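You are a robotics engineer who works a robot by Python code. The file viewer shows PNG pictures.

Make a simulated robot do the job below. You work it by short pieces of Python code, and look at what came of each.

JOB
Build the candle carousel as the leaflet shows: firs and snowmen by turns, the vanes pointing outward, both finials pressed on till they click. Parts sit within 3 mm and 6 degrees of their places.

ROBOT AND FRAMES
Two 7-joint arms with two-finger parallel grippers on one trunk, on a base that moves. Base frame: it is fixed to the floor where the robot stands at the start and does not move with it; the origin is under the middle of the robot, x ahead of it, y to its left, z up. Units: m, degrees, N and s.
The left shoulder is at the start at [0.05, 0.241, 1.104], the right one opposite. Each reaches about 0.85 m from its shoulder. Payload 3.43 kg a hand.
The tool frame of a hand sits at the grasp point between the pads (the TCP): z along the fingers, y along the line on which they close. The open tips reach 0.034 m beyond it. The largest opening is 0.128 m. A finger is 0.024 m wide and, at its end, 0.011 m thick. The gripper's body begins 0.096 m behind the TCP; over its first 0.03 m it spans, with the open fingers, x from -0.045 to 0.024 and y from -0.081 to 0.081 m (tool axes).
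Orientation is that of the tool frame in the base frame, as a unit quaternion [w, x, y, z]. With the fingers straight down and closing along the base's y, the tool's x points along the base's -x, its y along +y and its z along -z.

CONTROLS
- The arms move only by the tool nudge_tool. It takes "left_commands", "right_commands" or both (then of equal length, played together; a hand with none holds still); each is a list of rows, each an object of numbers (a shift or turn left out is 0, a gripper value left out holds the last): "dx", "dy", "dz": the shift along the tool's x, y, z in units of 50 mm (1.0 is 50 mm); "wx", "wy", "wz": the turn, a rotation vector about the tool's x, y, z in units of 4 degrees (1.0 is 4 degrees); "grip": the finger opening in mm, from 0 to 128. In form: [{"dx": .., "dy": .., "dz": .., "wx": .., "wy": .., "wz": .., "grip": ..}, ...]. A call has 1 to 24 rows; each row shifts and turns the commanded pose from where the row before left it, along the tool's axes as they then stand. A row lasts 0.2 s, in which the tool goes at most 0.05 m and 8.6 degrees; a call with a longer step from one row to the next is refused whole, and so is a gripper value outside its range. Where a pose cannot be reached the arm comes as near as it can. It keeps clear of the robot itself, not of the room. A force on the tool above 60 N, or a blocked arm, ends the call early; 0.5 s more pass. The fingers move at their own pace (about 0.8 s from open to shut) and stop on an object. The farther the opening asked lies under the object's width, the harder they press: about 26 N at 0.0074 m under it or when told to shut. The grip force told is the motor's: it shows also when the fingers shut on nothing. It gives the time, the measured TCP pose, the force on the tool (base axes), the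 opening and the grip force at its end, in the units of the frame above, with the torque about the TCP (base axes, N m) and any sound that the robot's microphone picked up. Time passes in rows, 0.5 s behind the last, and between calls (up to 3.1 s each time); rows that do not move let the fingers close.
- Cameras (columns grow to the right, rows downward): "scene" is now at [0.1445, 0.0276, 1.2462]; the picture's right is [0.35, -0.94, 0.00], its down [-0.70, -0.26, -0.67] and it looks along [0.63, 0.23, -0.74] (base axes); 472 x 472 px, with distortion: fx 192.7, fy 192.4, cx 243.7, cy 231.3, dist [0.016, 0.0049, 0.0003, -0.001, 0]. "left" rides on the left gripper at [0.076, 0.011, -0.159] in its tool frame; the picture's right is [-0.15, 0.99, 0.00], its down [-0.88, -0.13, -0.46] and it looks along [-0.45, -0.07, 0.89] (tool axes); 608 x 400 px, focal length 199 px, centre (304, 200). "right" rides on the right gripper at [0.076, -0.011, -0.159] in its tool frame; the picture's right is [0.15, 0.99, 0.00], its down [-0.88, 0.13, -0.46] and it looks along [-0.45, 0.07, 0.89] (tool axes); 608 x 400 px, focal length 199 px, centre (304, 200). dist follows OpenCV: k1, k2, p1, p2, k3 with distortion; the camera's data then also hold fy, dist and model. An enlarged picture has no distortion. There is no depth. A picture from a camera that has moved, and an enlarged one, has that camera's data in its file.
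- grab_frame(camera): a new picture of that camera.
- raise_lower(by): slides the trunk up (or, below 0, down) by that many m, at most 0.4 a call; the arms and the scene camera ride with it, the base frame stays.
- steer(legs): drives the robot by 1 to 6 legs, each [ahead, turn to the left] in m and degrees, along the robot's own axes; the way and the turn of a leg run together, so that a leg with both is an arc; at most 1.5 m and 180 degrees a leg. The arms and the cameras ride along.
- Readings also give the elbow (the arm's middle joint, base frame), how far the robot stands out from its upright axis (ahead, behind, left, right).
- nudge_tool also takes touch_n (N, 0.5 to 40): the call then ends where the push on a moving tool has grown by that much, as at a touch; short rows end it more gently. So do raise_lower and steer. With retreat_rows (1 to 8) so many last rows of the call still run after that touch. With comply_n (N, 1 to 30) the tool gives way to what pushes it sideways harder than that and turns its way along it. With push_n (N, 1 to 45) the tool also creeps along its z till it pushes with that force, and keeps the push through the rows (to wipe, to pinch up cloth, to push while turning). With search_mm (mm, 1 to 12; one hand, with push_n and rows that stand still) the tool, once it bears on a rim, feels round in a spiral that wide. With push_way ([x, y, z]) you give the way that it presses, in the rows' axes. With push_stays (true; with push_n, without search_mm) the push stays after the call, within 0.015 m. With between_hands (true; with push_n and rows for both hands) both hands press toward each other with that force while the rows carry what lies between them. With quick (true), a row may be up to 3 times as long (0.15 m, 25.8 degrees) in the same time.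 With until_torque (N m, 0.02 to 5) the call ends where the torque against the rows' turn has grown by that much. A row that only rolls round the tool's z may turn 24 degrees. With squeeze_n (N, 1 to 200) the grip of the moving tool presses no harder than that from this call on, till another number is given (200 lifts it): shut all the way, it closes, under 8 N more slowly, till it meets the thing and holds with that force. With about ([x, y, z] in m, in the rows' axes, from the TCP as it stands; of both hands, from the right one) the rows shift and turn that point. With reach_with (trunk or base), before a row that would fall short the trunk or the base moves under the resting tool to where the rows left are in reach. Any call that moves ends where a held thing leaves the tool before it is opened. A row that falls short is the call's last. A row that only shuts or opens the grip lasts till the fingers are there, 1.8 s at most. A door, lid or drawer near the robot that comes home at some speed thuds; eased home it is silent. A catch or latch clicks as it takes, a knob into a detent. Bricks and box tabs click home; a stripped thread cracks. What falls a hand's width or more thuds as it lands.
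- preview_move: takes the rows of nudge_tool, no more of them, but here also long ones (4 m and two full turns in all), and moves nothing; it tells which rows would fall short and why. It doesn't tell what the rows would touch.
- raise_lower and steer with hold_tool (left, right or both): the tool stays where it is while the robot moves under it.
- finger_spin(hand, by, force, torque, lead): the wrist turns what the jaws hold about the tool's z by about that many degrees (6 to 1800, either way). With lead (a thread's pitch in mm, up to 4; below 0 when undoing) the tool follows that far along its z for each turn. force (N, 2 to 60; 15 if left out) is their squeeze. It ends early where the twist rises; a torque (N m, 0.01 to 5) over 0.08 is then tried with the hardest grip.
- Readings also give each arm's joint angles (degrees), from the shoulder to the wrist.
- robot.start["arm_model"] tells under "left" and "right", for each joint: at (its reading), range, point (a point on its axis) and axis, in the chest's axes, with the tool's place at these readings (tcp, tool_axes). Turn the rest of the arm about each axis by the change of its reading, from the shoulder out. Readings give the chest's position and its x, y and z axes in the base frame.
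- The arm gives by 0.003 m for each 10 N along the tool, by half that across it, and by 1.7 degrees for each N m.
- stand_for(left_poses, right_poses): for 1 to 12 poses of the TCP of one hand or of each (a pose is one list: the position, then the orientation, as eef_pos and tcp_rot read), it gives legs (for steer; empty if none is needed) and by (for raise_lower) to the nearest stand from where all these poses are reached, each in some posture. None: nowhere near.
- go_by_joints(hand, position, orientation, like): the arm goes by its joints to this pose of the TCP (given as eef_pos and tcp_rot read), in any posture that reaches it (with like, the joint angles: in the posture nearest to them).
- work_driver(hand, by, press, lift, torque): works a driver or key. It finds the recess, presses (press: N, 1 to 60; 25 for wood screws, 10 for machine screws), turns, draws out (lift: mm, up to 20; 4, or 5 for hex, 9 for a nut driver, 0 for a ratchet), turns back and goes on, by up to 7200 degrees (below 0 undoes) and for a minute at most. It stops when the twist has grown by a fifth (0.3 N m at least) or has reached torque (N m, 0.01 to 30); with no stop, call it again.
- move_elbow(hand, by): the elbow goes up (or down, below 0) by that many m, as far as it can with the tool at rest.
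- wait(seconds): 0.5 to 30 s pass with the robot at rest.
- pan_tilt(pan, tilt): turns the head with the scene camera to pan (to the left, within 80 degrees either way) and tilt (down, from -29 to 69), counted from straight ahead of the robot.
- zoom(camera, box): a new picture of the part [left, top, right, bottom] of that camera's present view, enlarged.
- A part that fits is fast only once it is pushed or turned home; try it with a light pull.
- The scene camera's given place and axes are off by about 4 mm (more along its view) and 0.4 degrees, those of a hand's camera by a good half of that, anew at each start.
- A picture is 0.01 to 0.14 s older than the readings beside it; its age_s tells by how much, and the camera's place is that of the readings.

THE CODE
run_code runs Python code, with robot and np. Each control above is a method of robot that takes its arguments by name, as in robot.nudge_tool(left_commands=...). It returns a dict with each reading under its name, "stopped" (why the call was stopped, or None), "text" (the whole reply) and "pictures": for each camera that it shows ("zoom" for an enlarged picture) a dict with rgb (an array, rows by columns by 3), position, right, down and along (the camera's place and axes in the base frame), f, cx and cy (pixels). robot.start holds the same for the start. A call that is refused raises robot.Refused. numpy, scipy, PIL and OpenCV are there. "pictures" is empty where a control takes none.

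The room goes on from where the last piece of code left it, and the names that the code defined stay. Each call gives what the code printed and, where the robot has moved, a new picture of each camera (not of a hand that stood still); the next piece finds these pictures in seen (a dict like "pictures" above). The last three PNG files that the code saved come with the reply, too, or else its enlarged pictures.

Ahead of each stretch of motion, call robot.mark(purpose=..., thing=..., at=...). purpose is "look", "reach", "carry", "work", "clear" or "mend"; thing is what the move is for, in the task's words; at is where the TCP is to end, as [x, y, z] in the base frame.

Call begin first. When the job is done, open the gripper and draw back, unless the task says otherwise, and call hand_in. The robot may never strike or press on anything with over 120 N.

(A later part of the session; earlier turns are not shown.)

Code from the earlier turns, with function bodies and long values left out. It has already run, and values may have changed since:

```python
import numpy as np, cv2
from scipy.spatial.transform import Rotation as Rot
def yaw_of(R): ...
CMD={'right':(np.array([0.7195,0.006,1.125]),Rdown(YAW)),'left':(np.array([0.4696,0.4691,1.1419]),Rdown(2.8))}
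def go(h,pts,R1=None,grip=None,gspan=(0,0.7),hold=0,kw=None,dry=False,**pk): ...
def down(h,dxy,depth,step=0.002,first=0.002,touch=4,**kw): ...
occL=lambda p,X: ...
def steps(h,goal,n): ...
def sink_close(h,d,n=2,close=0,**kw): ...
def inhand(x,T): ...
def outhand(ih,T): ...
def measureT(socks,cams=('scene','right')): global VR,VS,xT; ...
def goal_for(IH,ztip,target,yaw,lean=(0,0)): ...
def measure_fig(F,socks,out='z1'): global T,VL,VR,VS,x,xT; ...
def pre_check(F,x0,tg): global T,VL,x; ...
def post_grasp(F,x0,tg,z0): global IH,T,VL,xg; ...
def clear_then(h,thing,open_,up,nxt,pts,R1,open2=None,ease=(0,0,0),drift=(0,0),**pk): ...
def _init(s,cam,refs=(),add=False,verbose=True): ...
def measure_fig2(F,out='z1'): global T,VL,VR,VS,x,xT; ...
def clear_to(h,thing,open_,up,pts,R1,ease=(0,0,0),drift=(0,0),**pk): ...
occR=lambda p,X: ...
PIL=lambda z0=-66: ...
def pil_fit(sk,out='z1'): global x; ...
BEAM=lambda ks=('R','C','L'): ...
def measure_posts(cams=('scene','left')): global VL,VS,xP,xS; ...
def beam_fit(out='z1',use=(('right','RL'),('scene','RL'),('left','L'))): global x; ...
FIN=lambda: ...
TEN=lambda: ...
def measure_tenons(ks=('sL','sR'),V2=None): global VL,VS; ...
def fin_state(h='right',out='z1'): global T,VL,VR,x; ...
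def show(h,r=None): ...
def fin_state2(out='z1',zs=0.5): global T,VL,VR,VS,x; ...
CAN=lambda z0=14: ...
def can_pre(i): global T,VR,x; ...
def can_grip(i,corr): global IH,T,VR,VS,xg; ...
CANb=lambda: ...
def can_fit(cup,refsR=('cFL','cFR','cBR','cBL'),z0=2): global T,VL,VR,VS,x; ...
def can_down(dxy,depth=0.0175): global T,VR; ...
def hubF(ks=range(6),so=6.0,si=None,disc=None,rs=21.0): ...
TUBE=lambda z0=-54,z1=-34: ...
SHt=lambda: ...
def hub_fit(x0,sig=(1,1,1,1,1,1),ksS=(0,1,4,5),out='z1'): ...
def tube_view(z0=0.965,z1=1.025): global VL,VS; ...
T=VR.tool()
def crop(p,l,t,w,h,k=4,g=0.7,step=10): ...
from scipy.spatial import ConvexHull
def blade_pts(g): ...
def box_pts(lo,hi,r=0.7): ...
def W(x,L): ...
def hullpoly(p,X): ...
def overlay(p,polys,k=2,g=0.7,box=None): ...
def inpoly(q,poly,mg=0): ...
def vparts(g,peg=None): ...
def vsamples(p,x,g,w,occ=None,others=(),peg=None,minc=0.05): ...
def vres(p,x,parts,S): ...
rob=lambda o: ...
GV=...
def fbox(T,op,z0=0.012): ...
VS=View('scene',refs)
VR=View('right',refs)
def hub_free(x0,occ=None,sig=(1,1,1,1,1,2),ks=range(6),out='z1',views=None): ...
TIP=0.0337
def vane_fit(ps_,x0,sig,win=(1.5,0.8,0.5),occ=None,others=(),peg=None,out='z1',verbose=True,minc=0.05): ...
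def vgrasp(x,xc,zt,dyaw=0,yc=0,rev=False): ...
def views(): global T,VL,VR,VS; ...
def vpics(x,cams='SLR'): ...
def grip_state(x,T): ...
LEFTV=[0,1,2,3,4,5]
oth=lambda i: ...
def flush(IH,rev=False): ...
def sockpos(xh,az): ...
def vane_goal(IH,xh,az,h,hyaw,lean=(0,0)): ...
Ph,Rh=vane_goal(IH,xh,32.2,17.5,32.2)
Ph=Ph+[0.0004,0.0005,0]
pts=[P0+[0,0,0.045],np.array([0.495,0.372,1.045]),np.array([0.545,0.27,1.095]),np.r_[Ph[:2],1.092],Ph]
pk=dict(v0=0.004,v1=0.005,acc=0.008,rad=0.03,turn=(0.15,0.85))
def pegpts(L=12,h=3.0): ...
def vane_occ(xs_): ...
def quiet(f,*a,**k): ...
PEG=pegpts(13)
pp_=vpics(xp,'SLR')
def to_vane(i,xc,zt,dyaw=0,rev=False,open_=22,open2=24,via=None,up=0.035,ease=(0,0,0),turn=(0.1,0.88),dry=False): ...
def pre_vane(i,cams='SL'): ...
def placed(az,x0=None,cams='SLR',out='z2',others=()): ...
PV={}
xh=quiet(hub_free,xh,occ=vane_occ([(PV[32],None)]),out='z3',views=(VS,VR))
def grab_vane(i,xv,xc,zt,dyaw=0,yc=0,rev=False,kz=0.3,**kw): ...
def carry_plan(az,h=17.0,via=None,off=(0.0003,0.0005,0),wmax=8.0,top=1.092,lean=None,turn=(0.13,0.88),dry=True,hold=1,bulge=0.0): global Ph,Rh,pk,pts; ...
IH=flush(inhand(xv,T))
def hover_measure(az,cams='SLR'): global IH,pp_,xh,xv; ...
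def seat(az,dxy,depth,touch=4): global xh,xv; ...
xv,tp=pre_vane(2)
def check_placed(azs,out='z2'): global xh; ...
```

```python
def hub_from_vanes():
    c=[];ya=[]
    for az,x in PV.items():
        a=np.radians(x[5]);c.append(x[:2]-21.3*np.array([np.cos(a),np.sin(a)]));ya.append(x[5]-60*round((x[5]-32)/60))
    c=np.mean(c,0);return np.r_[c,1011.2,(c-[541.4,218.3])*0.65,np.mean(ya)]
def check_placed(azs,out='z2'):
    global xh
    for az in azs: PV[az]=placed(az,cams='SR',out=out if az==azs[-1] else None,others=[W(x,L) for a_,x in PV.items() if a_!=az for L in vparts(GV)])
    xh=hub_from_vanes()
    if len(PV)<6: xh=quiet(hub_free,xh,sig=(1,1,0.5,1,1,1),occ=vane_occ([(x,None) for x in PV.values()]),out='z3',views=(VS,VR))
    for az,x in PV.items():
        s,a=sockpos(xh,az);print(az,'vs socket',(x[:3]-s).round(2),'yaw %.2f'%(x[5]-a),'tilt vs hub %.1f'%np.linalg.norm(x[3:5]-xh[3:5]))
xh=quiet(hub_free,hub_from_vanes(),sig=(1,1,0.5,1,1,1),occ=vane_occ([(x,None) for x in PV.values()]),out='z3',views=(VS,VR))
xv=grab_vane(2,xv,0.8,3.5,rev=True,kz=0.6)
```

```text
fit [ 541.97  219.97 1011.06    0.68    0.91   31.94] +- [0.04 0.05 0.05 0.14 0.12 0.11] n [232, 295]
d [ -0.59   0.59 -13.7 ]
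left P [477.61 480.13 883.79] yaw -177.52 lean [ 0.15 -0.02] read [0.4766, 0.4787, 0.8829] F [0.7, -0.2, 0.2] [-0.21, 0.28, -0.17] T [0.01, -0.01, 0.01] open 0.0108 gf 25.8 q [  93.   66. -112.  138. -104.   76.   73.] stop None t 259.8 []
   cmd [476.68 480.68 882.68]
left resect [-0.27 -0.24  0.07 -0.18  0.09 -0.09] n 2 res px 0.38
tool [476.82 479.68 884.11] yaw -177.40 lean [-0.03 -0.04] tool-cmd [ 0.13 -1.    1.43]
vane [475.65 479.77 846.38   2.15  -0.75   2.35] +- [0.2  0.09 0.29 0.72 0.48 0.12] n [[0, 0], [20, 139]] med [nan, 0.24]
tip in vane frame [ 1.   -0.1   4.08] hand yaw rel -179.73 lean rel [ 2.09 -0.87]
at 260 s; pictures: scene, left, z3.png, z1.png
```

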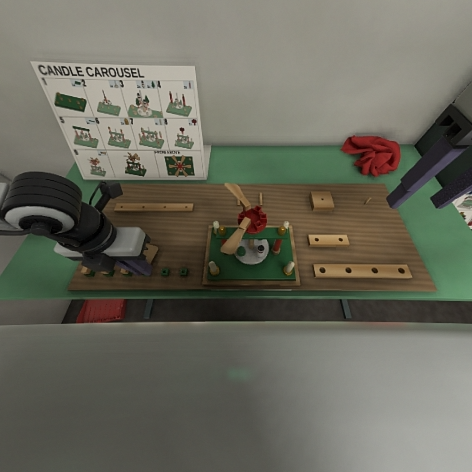

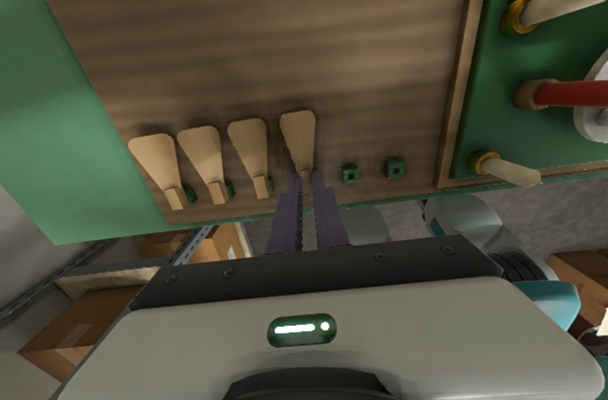

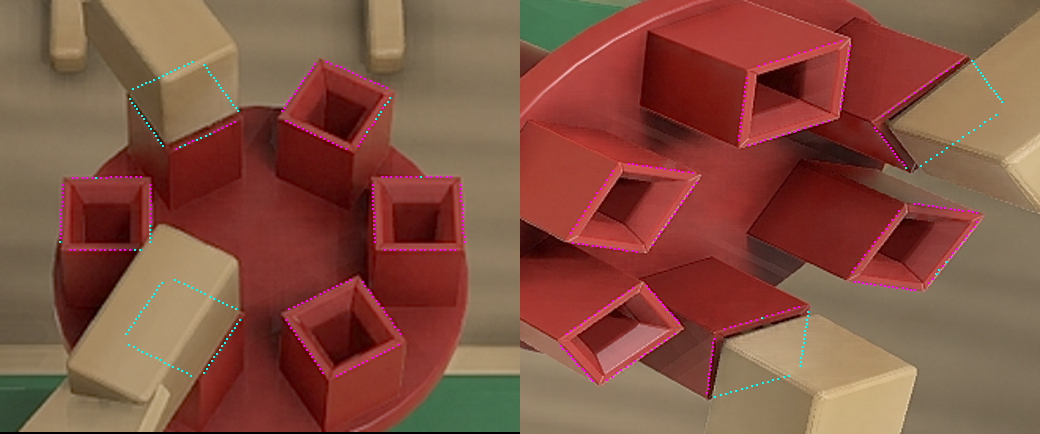

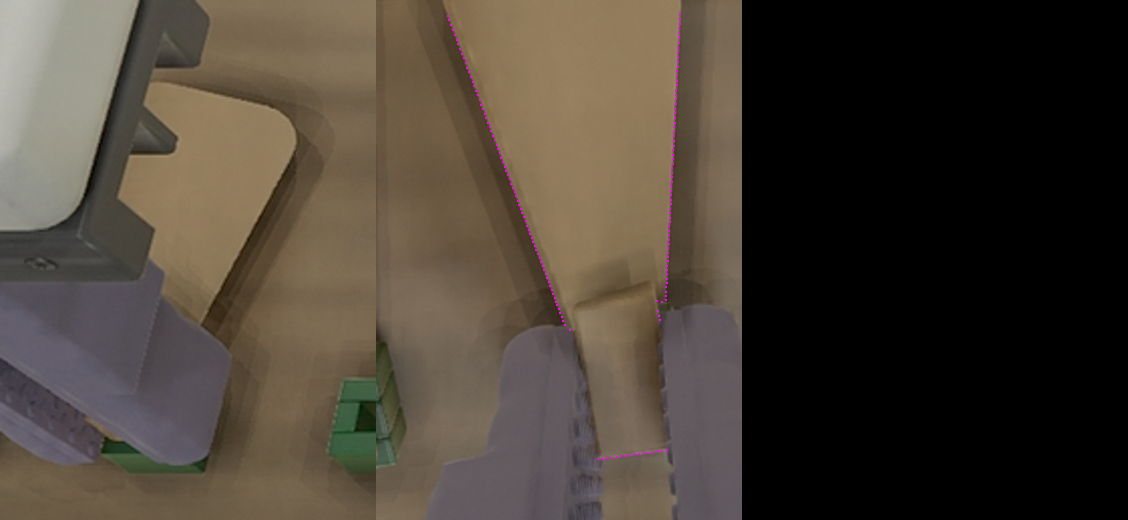

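```python
def carry_plan(az,h=17.0,via=None,off=(0.0,0.0005,0),wmax=8.0,top=1.098,lean=None,turn=(0.13,0.88),hold=1,bulge=0.0,zmid=1.065):
    global Ph,Rh,pts,pk
    Ph,Rh=vane_goal(IH,xh,az,h,None,lean if lean is not None else 0.5*xh[3:5]);Ph=Ph+off
    P0,R0=CMD['left'];ym=max(0.385,P0[1]-0.12)
    pts=[P0+[0,0,0.045],np.array([P0[0]+0.02+bulge,ym,zmid]),np.array([0.5*(Ph[0]+P0[0]+0.03)+bulge,0.315,top]),np.r_[Ph[:2],top],Ph]
    pk=dict(v0=0.004,v1=0.005,acc=0.009,rad=0.03,turn=turn,via=via,wmax=wmax)
    ps=go('left',pts,Rh,hold=hold,dry=True,**pk);print(np.array([np.r_[p[0]*1000,yaw_of(p[1])] for p in ps]).round(0));return ps
def sweep_clear(ps,IH,skip=2):
    """least gap between the carried vane (with peg) and the placed vanes / hub top along the rows"""
    from scipy.spatial import cKDTree
    def dense(L):
        h=ConvexHull(L);o=[]
        for t in h.simplices:
            a,b,c=L[t];n=int(max(np.linalg.norm(b-a),np.linalg.norm(c-a))/2)+1
            o+=[a+(b-a)*i/n+(c-a)*j/n for i in range(n+1) for j in range(n+1-i)]
        return np.unique(np.round(np.array(o)*1.0)/1.0,axis=0)
    global DV,DVP
    if 'DV' not in globals(): DV=np.vstack([dense(L) for L in vparts(GV)]);DVP=np.vstack([DV,dense(PEG)])
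    K=cKDTree(np.vstack([W(x,DV) for x in PV.values()]));o=[]
    for (Pa,Ra),(Pb,Rb) in zip(ps[:-1],ps[1:]):
        o.append(min(K.query(W(outhand(IH,(Pa+(Pb-Pa)*t,Ra)),DVP))[0].min() for t in(0,0.5,1)))
    print('gaps mm',(np.array(o)*1000).round(0))
IH=flush(inhand(xv,T),rev=True);print(IH[0],IH[1].as_matrix().round(2))
ps=carry_plan(272);sweep_clear(ps,IH)
```

```text
[-1.1426 -0.     37.7377] [[ 1.    0.    0.04]
 [ 0.   -1.    0.  ]
 [ 0.04  0.   -1.  ]]
19 rows every row is in reach
[[ 477.  481.  891. -178.]
 [ 477.  480.  907. -178.]
 [ 478.  474.  932. -178.]
 [ 481.  458.  961.  177.]
 [ 485.  440.  986.  169.]
 [ 488.  425. 1008.  161.]
 [ 491.  410. 1029.  154.]
 [ 494.  397. 1048.  146.]
 [ 499.  381. 1064.  138.]
 [ 506.  362. 1076.  130.]
 [ 514.  342. 1085.  122.]
 [ 522.  320. 1093.  115.]
 [ 528.  295. 1098.  107.]
 [ 533.  265. 1098.   99.]
 [ 538.  232. 1098.   92.]
 [ 542.  208. 1091.   92.]
 [ 543.  201. 1075.   92.]
 [ 543.  200. 1066.   92.]
 [ 543.  200. 1066.   92.]]
gaps mm [235. 218. 191. 166. 142. 116.  95.  77.  60.  46.  36.  32.  31.  22.
  21.  22.  21.  21.]
at 260 s; pictures: scene
```

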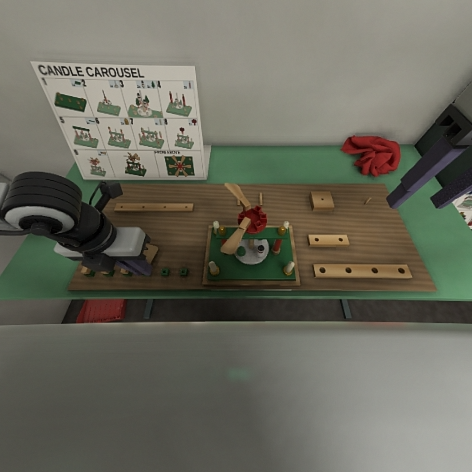

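```python
robot.mark(purpose='carry',thing='vane',at=[float(v) for v in Ph-[0,0,0.017]])
r=go('left',pts,Rh,hold=1,**pk);LEFTV.remove(2)
need=hover_measure(272)
```

```text
left P [ 545.85  198.58 1066.58] yaw 92.05 lean [-0.23 -2.84] read [0.5434, 0.1991, 1.0667] F [-0.7, -0.1, 0.2]  T [0.02, -0.02, -0.01] open 0.0108 gf 25.9 q [107.   9. -88. 101. -72.  89.   2.] stop None t 263.8 []
   cmd [ 542.9   200.02 1066.13] cam-cmd [ 2.95 -1.44  0.45] read-cmd [ 0.5  -0.92  0.57] rows 19
   left cBL dropped 0.25 [11.7701  6.7726]
left resect [-1.03  0.67 -0.05 -0.03  0.14 -0.05] n 3 res px 0.39
tool [ 544.4   199.36 1066.56] yaw 92.15 lean [-0.32 -2.8 ] tool-cmd [ 1.5  -0.66  0.43]
pred [ 544.15  198.65 1028.82    0.4     0.72  -87.86]
vane [ 544.14  198.17 1029.06   -0.7     0.6   -88.03] +- [0.06 0.04 0.09 0.19 0.08 0.07] n [[10, 126, 0], [22, 71, 0], [38, 200, 0]] med [1.28, 1.2, 0.39]
fit [ 541.91  219.78 1011.28    0.73    0.7    31.78] +- [0.06 0.06 0.09 0.23 0.21 0.14] n [157, 117, 35]
socket [ 542.57  198.79 1011.53] az 271.78 peg tip [ 544.3   198.04 1016.06] need [-1.73  0.75 -4.53] by pred [-1.49  0.3  -4.29]
at 264 s; pictures: scene, left, z1.png, z2.png
```

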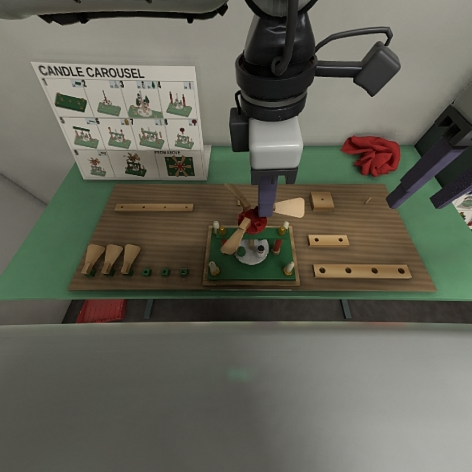

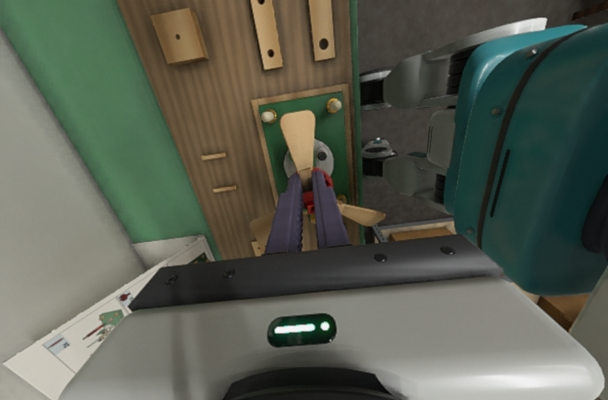

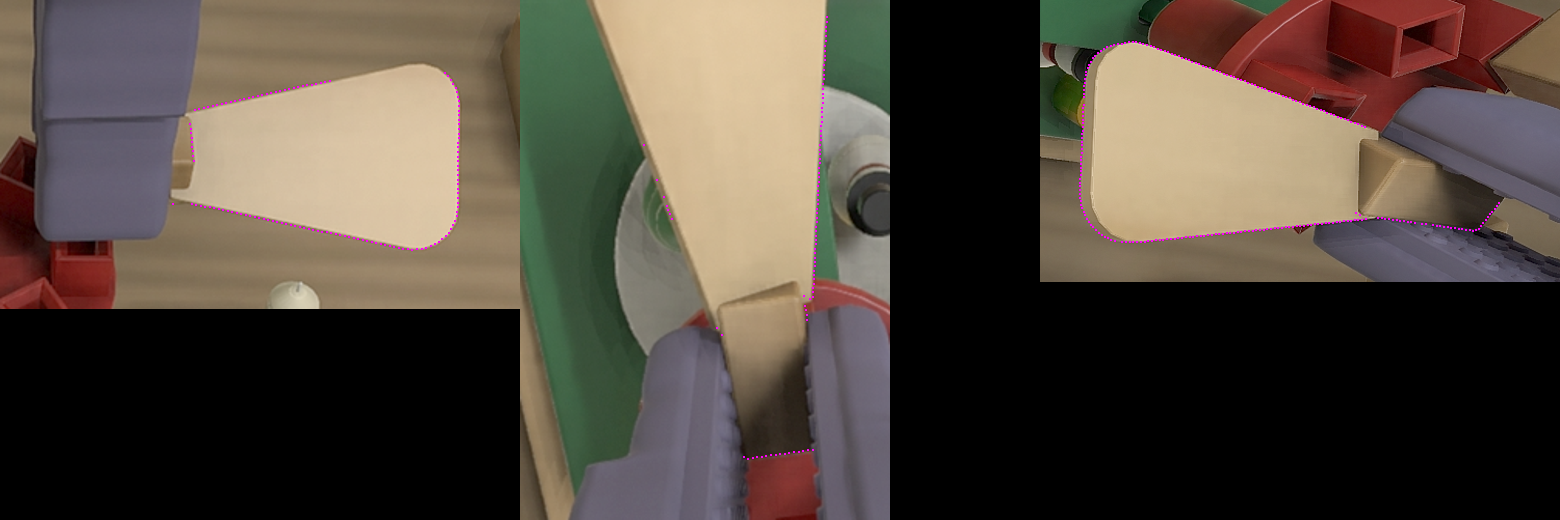

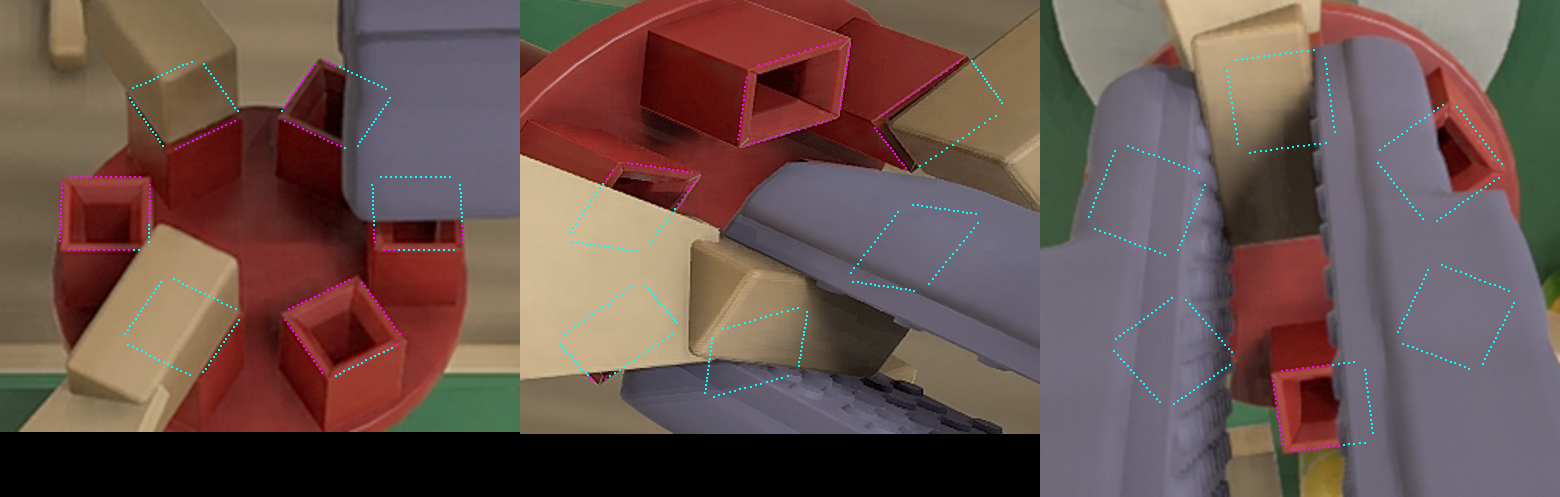

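```python
seat(272,(-0.0013,0.0001),0.020)
```

```text
left P [ 543.11  199.7  1049.34] yaw 92.18 lean [-0.25 -2.87] read [0.5425, 0.2006, 1.0492] F [0.4, -0.8, 3.2]  T [0.02, 0.0, 0.02] open 0.0108 gf 26.1 q [106.  10. -89. 102. -74.  87.   2.] stop None t 266.4 []
   cmd [ 541.6   200.12 1046.13]
   left cBL dropped 0.24 [10.9862  7.0262]
left resect [-0.44  0.78 -0.09 -0.04  0.05 -0.  ] n 3 res px 0.31
tool [ 542.54  200.61 1049.3 ] yaw 92.21 lean [-0.28 -2.83] tool-cmd [0.94 0.5  3.16]
pred [ 542.31  199.89 1011.55    0.36    0.74  -87.81]
vane [ 542.37  199.45 1011.58    0.04    0.55  -87.89] +- [0.05 0.04 0.07 0.19 0.07 0.06] n [[7, 93], [14, 134], [14, 198]] med [0.74, 0.56, 0.32]
fit [ 542.29  220.62 1011.24    0.58    1.72   32.35] +- [0.08 0.11 0.18 0.45 0.37 0.22] n [72, 41, 37]
vane - socket [-0.78 -0.2  -0.28] yaw -360.24
at 266 s; pictures: scene, left, z1.png, z2.png
```

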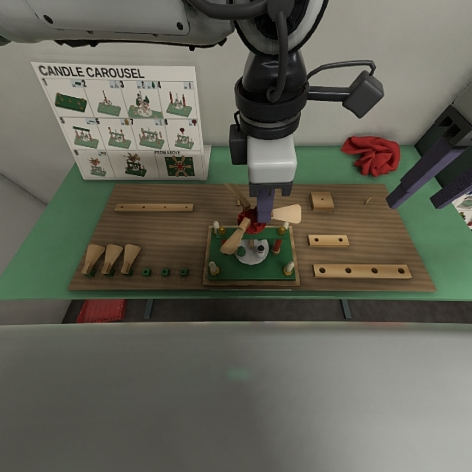

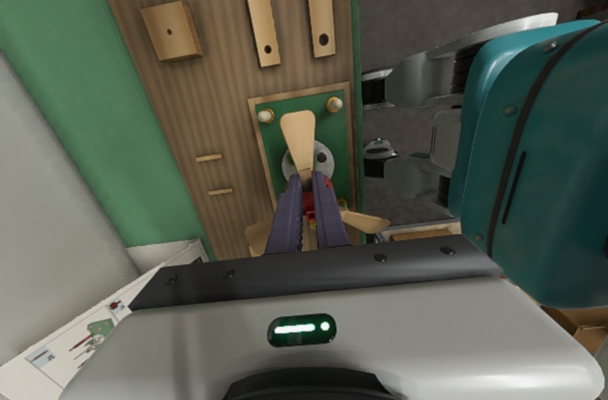

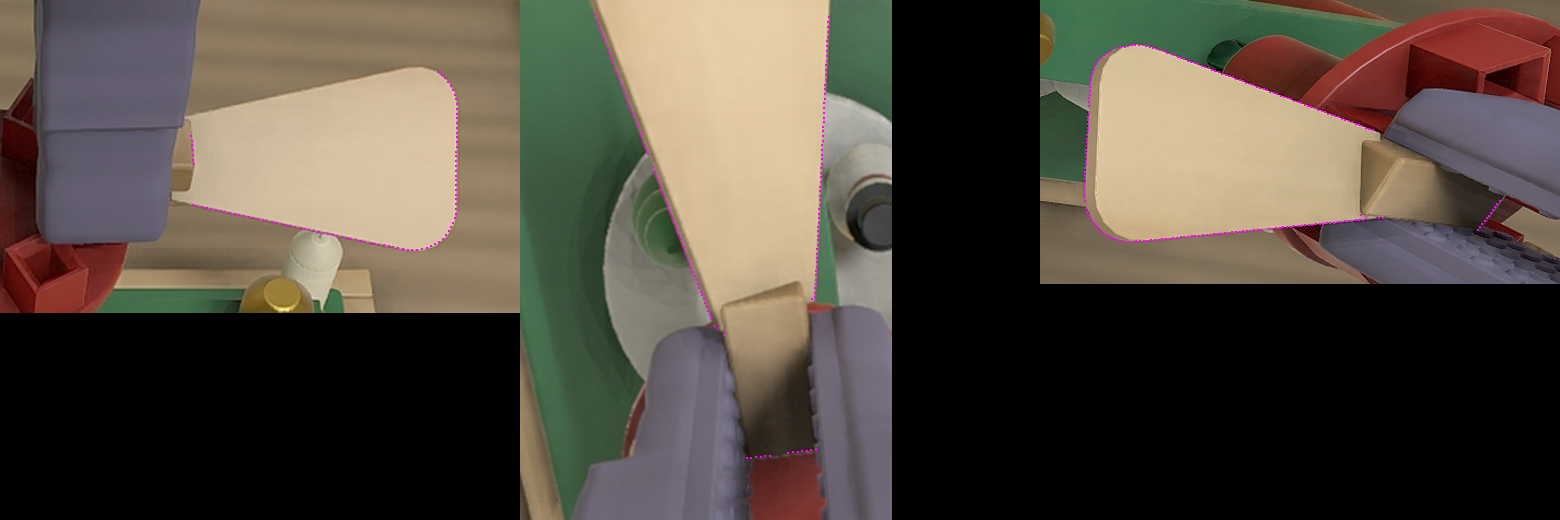

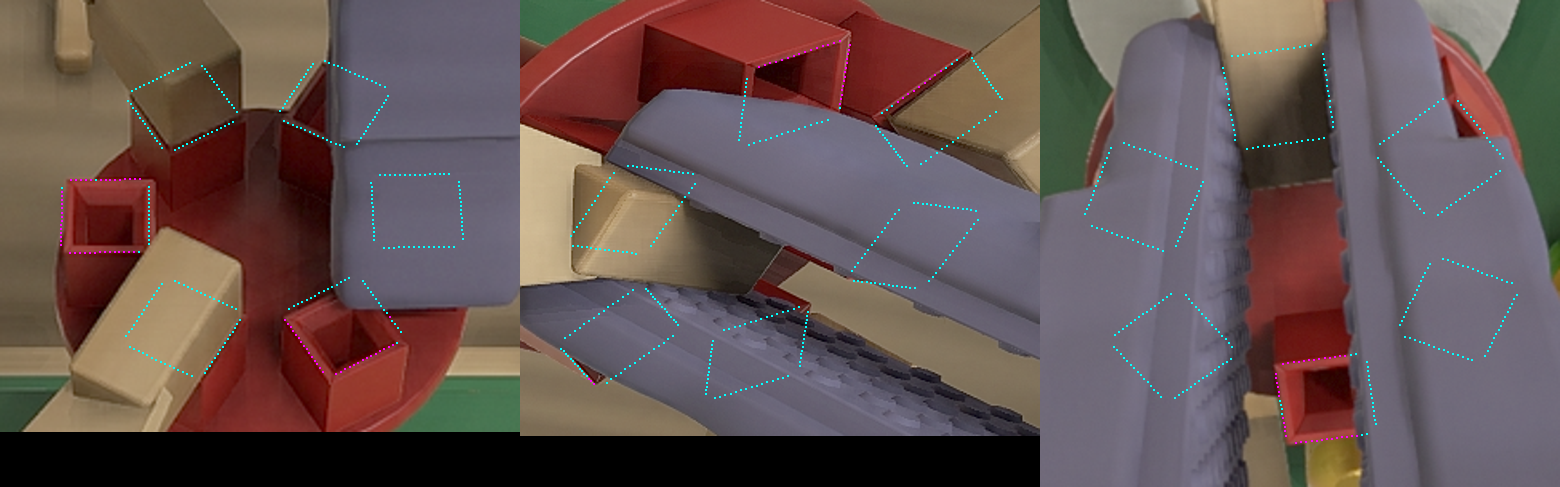

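```python
from scipy.spatial import cKDTree
def surf(lo,hi,st=0.4):
    g=[np.linspace(a,b,max(2,int((b-a)/st)+1)) for a,b in zip(lo,hi)];G=np.stack(np.meshgrid(*g,indexing='ij'),-1).reshape(-1,3)
    return G[((G==np.array(lo))|(G==np.array(hi))).any(1)]
BLK=surf((-6,-6,0),(18,6,13.8));DB=DV[DV[:,0]>18.5]
def finger_gap(T,op,xs_):
    """signed least gap (mm) from each finger (sharp box) to the given vanes"""
    o=[]
    Y=np.vstack([T[1].inv().apply(W(x,np.vstack([BLK,DB]))-T[0])*1000 for x in xs_])
    for s in(1,-1):
        ys=sorted((s*op/2,s*(op/2+11)));lo=np.array([-12,ys[0],-20]);hi=np.array([12,ys[1],34]);d=np.maximum(lo-Y,Y-hi)
        o.append((np.linalg.norm(np.maximum(d,0),axis=1)+np.minimum(d.max(1),0)).min())
    return np.round(o,2)
nb=[np.r_[21.2*np.cos(np.radians(a)),21.2*np.sin(np.radians(a)),0.5,2.7*np.cos(np.radians(a)),2.7*np.sin(np.radians(a)),a] for a in(60,-60)]
x_=np.array([21,0,0.3,0,0,0.])
for xc in(10,11,12,13):
    Pg,Rg=vgrasp(x_,xc,7.3,5.5,0.2);Rg=Rot.from_euler('y',-2.1,degrees=True)*Rg;Pg=W(x_,np.array([xc,0.2,7.3]))-Rg.apply([0,0,TIP])
    print(xc,[finger_gap((Pg,Rg),op,nb) for op in(12.5,16.5,18)])
```

```text
10 [array([0.74, 2.66]), array([-0.27,  1.84]), array([-0.57,  1.54])]
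11 [array([1.61, 3.53]), array([0.46, 2.7 ]), array([0.05, 2.39])]
12 [array([2.48, 4.39]), array([1.33, 3.57]), array([0.88, 3.26])]
13 [array([3.34, 5.26]), array([2.18, 4.44]), array([1.75, 4.12])]
at 266 s; pictures: none, as the robot has not moved
```

```python
XC,ZT,DY,YC=12.0,7.3,5.5,0.25
to_vane(3,XC,ZT,DY,dry=True)
PV[272]=np.r_[xv[:5],272]
r=to_vane(3,XC,ZT,DY,open_=24,open2=26,ease=(0,0,0.002))
xv,tp=pre_vane(3)
check_placed([32,152,272])
```

```text
18 rows every row is in reach
[[ 541.  201. 1057.   92.]
 [ 540.  211. 1073.   92.]
 [ 536.  239. 1080.   90.]
 [ 531.  276. 1079.   83.]
 [ 527.  309. 1078.   75.]
 [ 523.  339. 1078.   68.]
 [ 519.  366. 1077.   60.]
 [ 515.  393. 1076.   53.]
 [ 511.  420. 1073.   45.]
 [ 507.  444. 1061.   38.]
 [ 503.  463. 1040.   30.]
 [ 498.  480. 1016.   23.]
 [ 493.  500.  988.   15.]
 [ 488.  518.  955.    8.]
 [ 487.  525.  926.    8.]
 [ 487.  527.  907.    8.]
 [ 487.  527.  896.    8.]
 [ 487.  527.  896.    8.]]
left P [ 542.65  200.08 1050.53] yaw 92.17 lean [-0.24 -2.88] read [0.5426, 0.2003, 1.049] F [0.3, -0.1, 0.8]  T [-0.04, -0.02, -0.01] open 0.0239 gf 0.0 q [106.  10. -89. 102. -74.  87.   2.] stop None t 267.3 []
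   cmd [ 541.6   200.12 1048.13]
left P [487.21 527.04 895.19] yaw 8.00 lean [0.14 0.06] read [0.4861, 0.5273, 0.8954] F [0.4, 0.0, -0.5]  T [-0.02, -0.01, -0.02] open 0.0261 gf 0.1 q [  75.   76.  -89.  135. -102.   83. -115.] stop None t 271.4 []
   cmd [486.68 527.46 896.03]
left resect [-0.59 -0.19  1.32  0.03 -0.05 -0.05] n 2 res px 0.26
tool [486.53 526.69 896.45] yaw 8.02 lean [ 0.11 -0.01] tool-cmd [-0.15 -0.76  0.43]
vane [473.78 526.42 846.45   1.96  -0.11   2.37] +- [0.07 0.05 0.14 0.15 0.21 0.06] n [[42, 39], [91, 140]] med [0.31, 0.35]
tip in vane frame [12.25 -0.21 16.73] hand yaw rel 5.66 lean rel [ 2.05 -0.21]
vane [ 560.14  230.23 1011.7     3.26    1.25   31.74] +- [0.04 0.06 0.05 0.1  0.14 0.06] n [[67, 99], [111, 170]] med [0.73, 0.33]
  vs socket [ 0.12 -1.62  0.98] yaw -0.61
vane [ 523.05  229.1  1012.     -2.57    1.52  151.94] +- [0.03 0.07 0.06 0.1  0.07 0.11] n [[65, 135], [150, 162]] med [0.67, 0.65]
  vs socket [-0.64 -1.26  0.87] yaw -0.41
vane [ 542.84  197.39 1011.67   -3.39   -2.81  271.29] +- [0.05 0.06 0.08 0.26 0.11 0.06] n [[71, 143], [81, 185]] med [1.07, 0.55]
  vs socket [-0.31 -2.26 -0.19] yaw -1.06
fit [ 541.86  218.73 1011.17    0.4     0.06   31.76] +- [0.05 0.06 0.06 0.15 0.14 0.13] n [175, 235]
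32 vs socket [0.42 0.45 0.67] yaw -0.02 tilt vs hub 3.1
152 vs socket [-0.32  0.44  0.71] yaw 0.19 tilt vs hub 3.3
272 vs socket [ 0.34 -0.35  0.48] yaw -0.47 tilt vs hub 4.8
at 271 s; pictures: scene, left, z1.png, z2.png, z3.png
```

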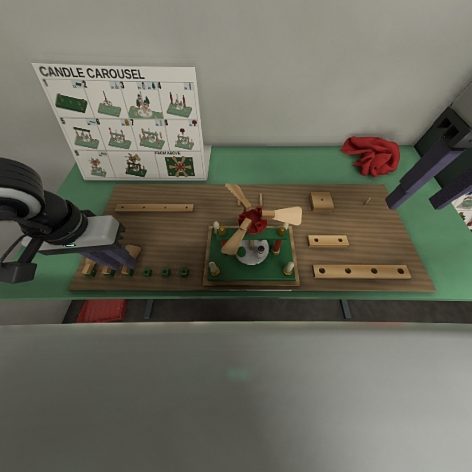

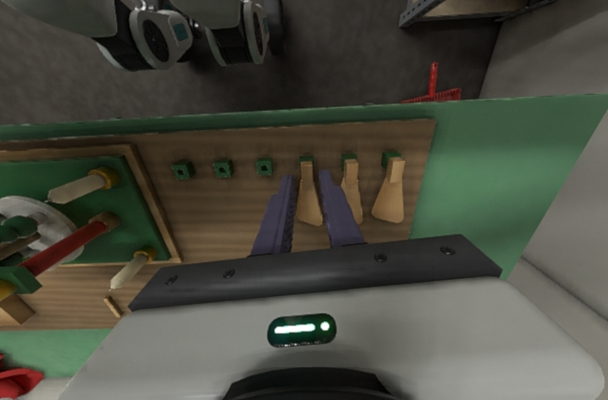

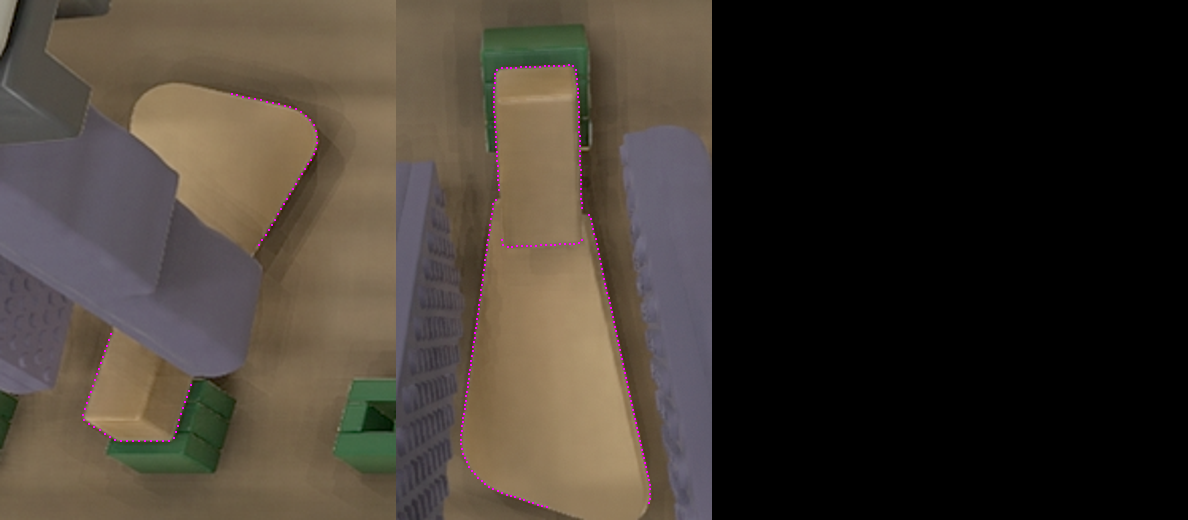

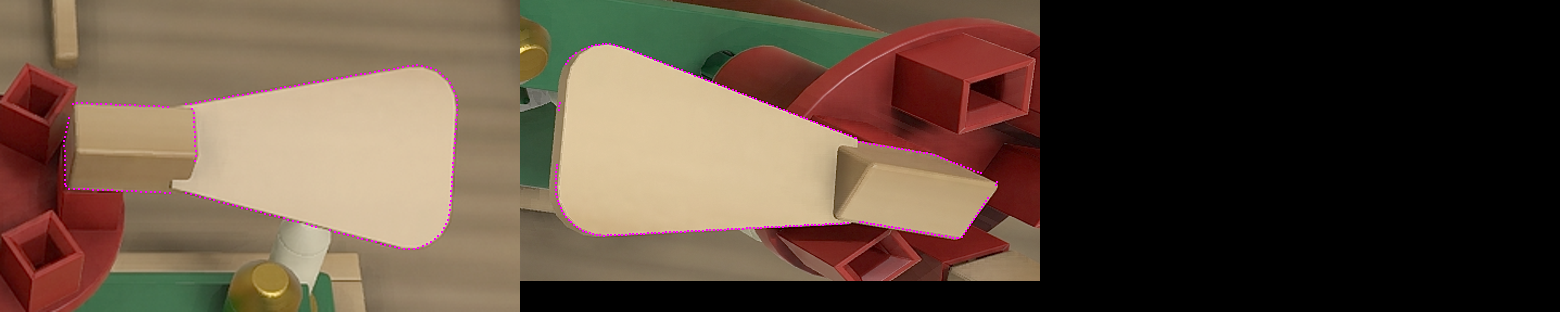

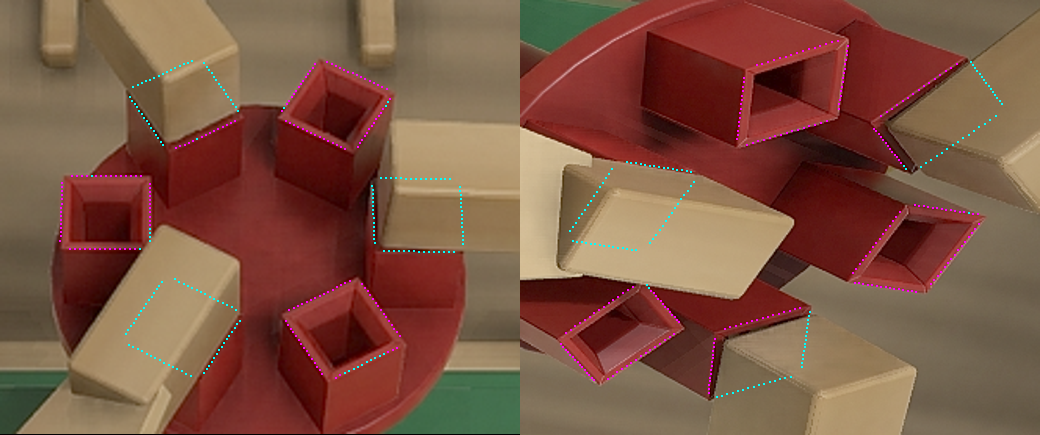

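```python
xv=grab_vane(3,xv,XC,ZT,DY,YC,kz=0.8)
```

```text
d [-0.6   0.19 -9.33]
left P [486.43 527.79 887.1 ] yaw 7.97 lean [0.07 0.09] read [0.4866, 0.5262, 0.8862] F [0.2, 1.3, -0.5] [0.31, 0.45, 0.13] T [0.01, -0.06, -0.01] open 0.0129 gf 25.6 q [  74.   76.  -90.  134. -104.   82. -115.] stop None t 272.8 []
   cmd [486.08 527.65 886.7 ]
left resect [-0.14 -0.32  0.54  0.02 -0.03 -0.04] n 2 res px 0.13
tool [486.22 527.36 887.61] yaw 7.99 lean [0.05 0.04] tool-cmd [ 0.13 -0.29  0.91]
vane [473.63 526.5  846.3    0.73  -0.17   1.72] +- [0.08 0.11 0.18 0.35 0.55 0.22] n [[34, 39], [87, 1]] med [0.3, 0.67]
tip in vane frame [12.54  0.53  7.77] hand yaw rel 6.28 lean rel [ 0.78 -0.16]
at 273 s; pictures: scene, left, z1.png
```

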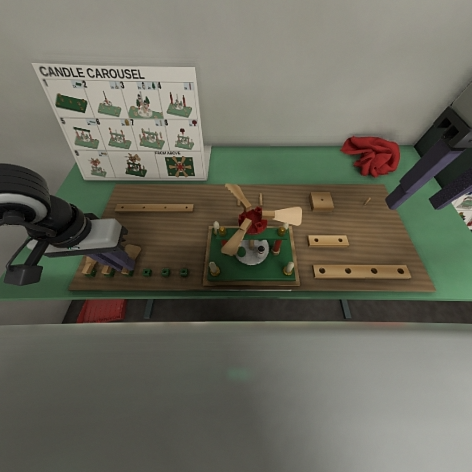

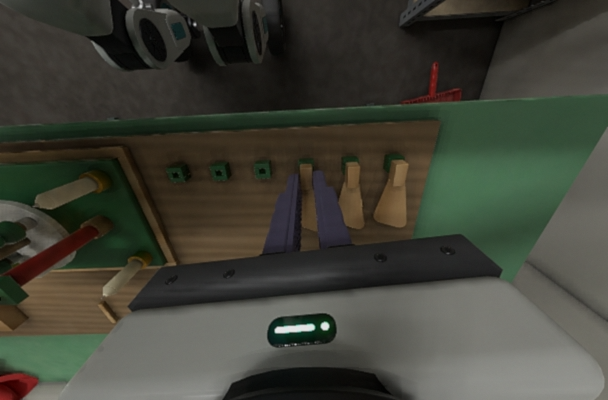

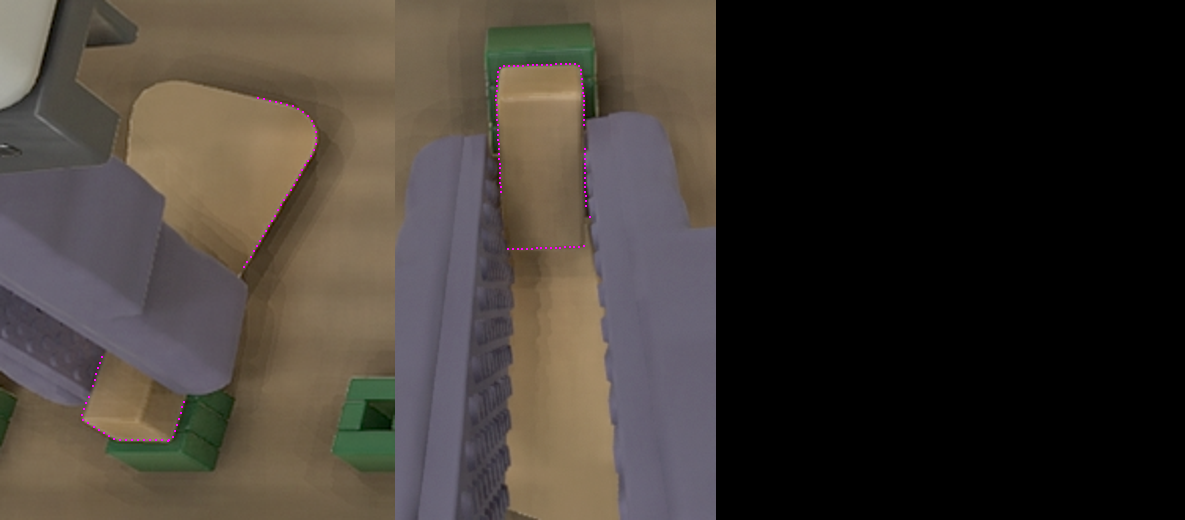

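```python
IH=inhand(xv,T);print(IH[0])
ps=carry_plan(-28,h=18,top=1.104);sweep_clear(ps,IH)
```

```text
[12.6214  0.8763 41.2972]
16 rows every row is in reach
[[ 486.  528.  895.    8.]
 [ 486.  527.  912.    8.]
 [ 487.  520.  937.    8.]
 [ 491.  499.  964.    6.]
 [ 495.  472.  994.    3.]
 [ 500.  444. 1025.   -0.]
 [ 505.  416. 1054.   -5.]
 [ 516.  382. 1076.   -9.]
 [ 531.  347. 1091.  -13.]
 [ 544.  309. 1102.  -17.]
 [ 555.  270. 1104.  -20.]
 [ 564.  235. 1104.  -22.]
 [ 570.  211. 1096.  -22.]
 [ 571.  204. 1080.  -22.]
 [ 571.  204. 1070.  -22.]
 [ 571.  204. 1070.  -22.]]
gaps mm [276. 259. 230. 196. 163. 127.  90.  54.  34.  33.  24.  16.   9.   6.
   6.]
at 273 s; pictures: scene
```

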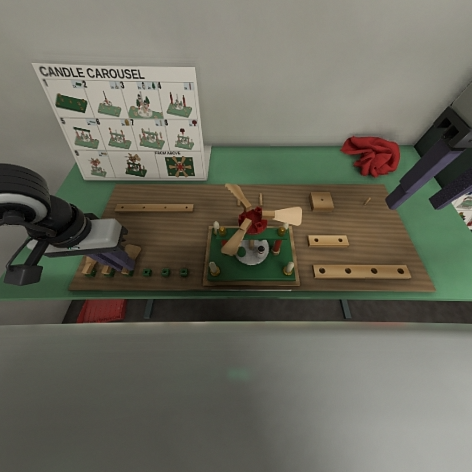

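```python
robot.mark(purpose='carry',thing='vane',at=[float(v) for v in Ph-[0,0,0.018]])
r=go('left',pts,Rh,hold=1,**pk);LEFTV.remove(3)
need=hover_measure(-28)
grip_state(xv,T)
def gaps_seated(need,ops=(13,17)):
    T2=(T[0]+(need+[0,0,-12.6])/1000,T[1]);print('finger gaps when seated',[finger_gap(T2,op,list(PV.values())) for op in ops])
gaps_seated(need)
```

```text
left P [ 570.45  204.42 1071.34] yaw -21.83 lean [ 0.6  -0.77] read [0.5711, 0.2042, 1.0706] F [-0.3, -0.3, -0.3]  T [0.03, 0.0, -0.03] open 0.0129 gf 26.1 q [ 103.    8.  -84.   95.  -77.   96. -116.] stop None t 276.2 []
   cmd [ 571.44  204.15 1070.48] cam-cmd [-0.99  0.27  0.86] read-cmd [-0.34  0.05  0.12] rows 16
left resect [ 0.59 -0.13  0.05 -0.05  0.04 -0.08] n 4 res px 0.31
tool [ 571.21  204.33 1071.45] yaw -21.75 lean [ 0.65 -0.79] tool-cmd [-0.23  0.18  0.97]
pred [ 560.28  209.25 1029.96   -0.03    0.29  -28.03]
vane [ 560.39  209.27 1029.83   -1.21    0.23  -28.64] +- [0.04 0.05 0.07 0.13 0.18 0.1 ] n [[39, 37, 17], [79, 1, 8], [39, 111, 35]] med [0.79, 1.1, 0.55]
fit [ 541.62  218.59 1011.25    0.31    0.05   31.67] +- [0.03 0.04 0.05 0.15 0.14 0.1 ] n [169, 227, 166]
socket [ 560.1   208.62 1011.16] az -28.33 peg tip [ 560.67  209.21 1016.83] need [-0.56 -0.59 -5.68] by pred [-0.19 -0.56 -5.8 ]
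tip in vane frame [12.58  0.68  7.67] hand yaw rel 6.89 lean rel [-0.23 -0.76]
finger gaps when seated [array([2.34, 4.87]), array([1.15, 4.09])]
at 276 s; pictures: scene, left, z1.png, z2.png
```

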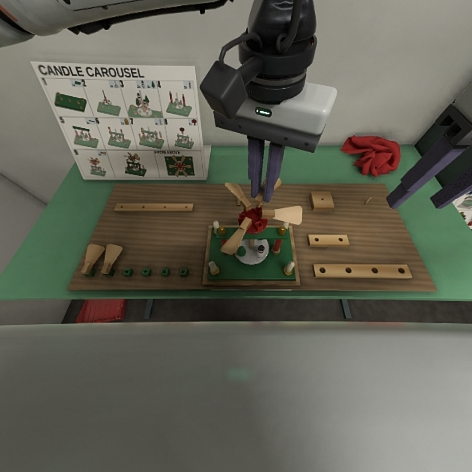

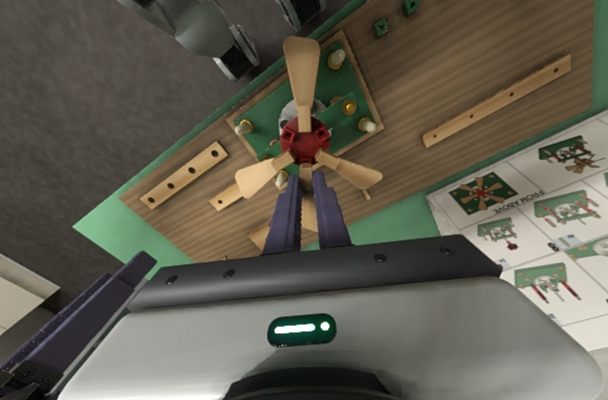

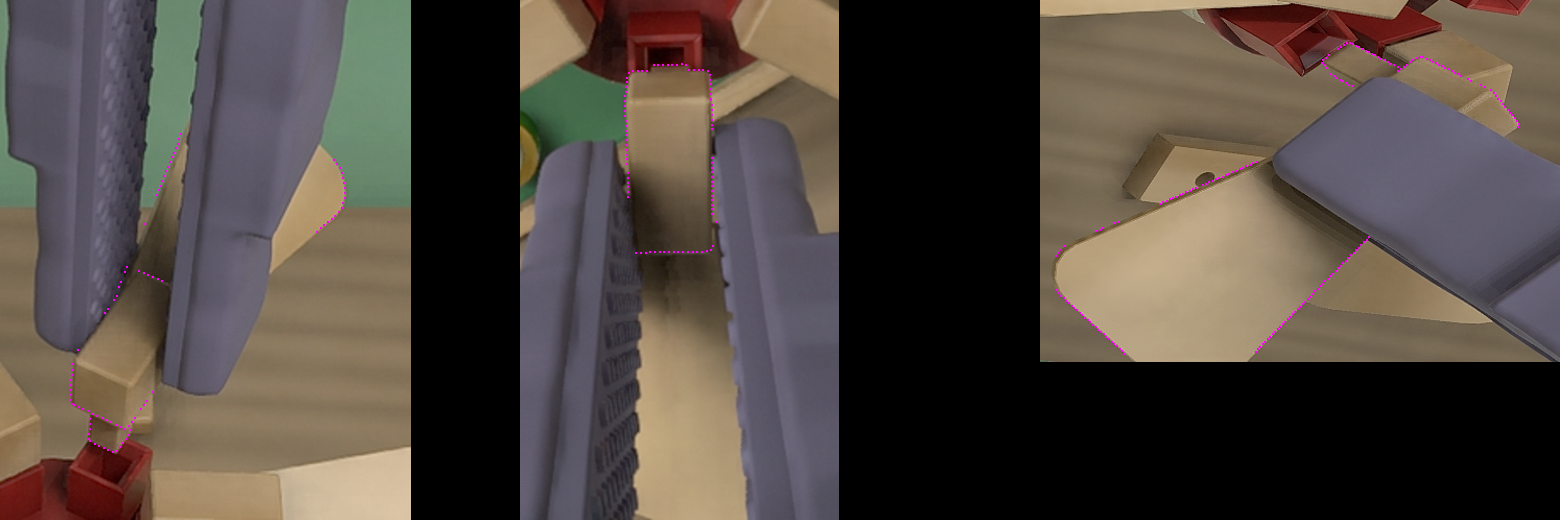

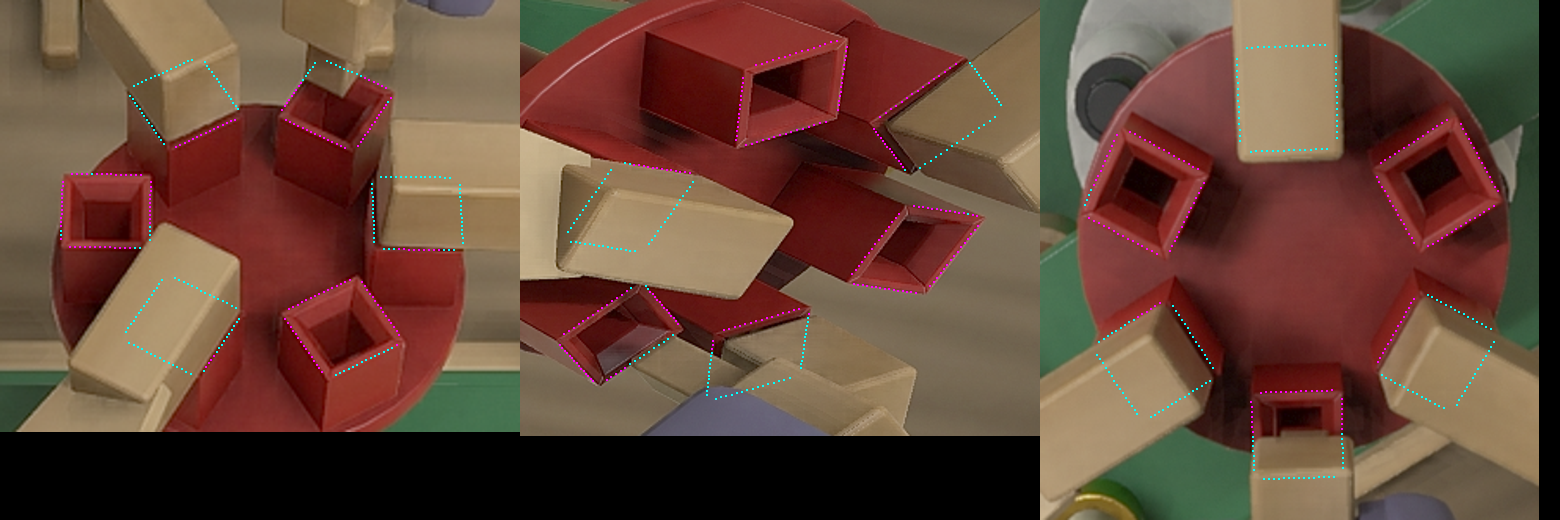

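```python
IH=inhand(xv,T)
seat(-28,(-0.0005,-0.0006),0.0203,touch=3.5)
grip_state(xv,T);print([finger_gap(T,op,list(PV.values())) for op in(13,17)])
```

```text
left P [ 572.15  202.92 1053.92] yaw -21.76 lean [ 0.66 -0.79] read [0.5729, 0.2045, 1.0532] F [0.1, -0.3, 0.2]  T [0.02, -0.01, 0.0] open 0.0129 gf 25.8 q [ 102.    8.  -85.   96.  -78.   94. -115.] stop stopped in row 12 (left hand): the force on the tool changed by as much as was asked; the commanded pose now lies on the row's line, as far along as the tool got t 279.4 []
   cmd [ 572.52  203.71 1053.56]
   left cFL dropped 0.04 [11.0696  6.088 ]
   left cBR dropped 0.16 [11.8076  6.4832]
left resect [-0.5   0.46 -0.52  0.07  0.04 -0.07] n 2 res px 0.25
tool [ 571.54  203.6  1053.3 ] yaw -21.68 lean [ 0.6  -0.75] tool-cmd [ 0.6   0.05 -0.26]
pred [ 560.68  208.55 1011.69   -1.16    0.19  -28.58]
vane [ 560.46  208.15 1011.61    0.26    2.5   -27.58] +- [0.05 0.06 0.08 0.19 0.24 0.15] n [[40, 22], [76, 0], [37, 153]] med [1.35, 1.39, 0.68]
fit [ 542.7   218.55 1011.19    1.36   -0.28   31.75] +- [0.04 0.05 0.08 0.27 0.2  0.12] n [114, 153, 119]
vane - socket [-0.73 -0.46  0.91] yaw 0.67
tip in vane frame [12.57  0.54  7.82] hand yaw rel 5.88 lean rel [-0.05  1.95]
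[array([2.89, 5.74]), array([1.71, 4.97])]
at 279 s; pictures: scene, left, z1.png, z2.png
```

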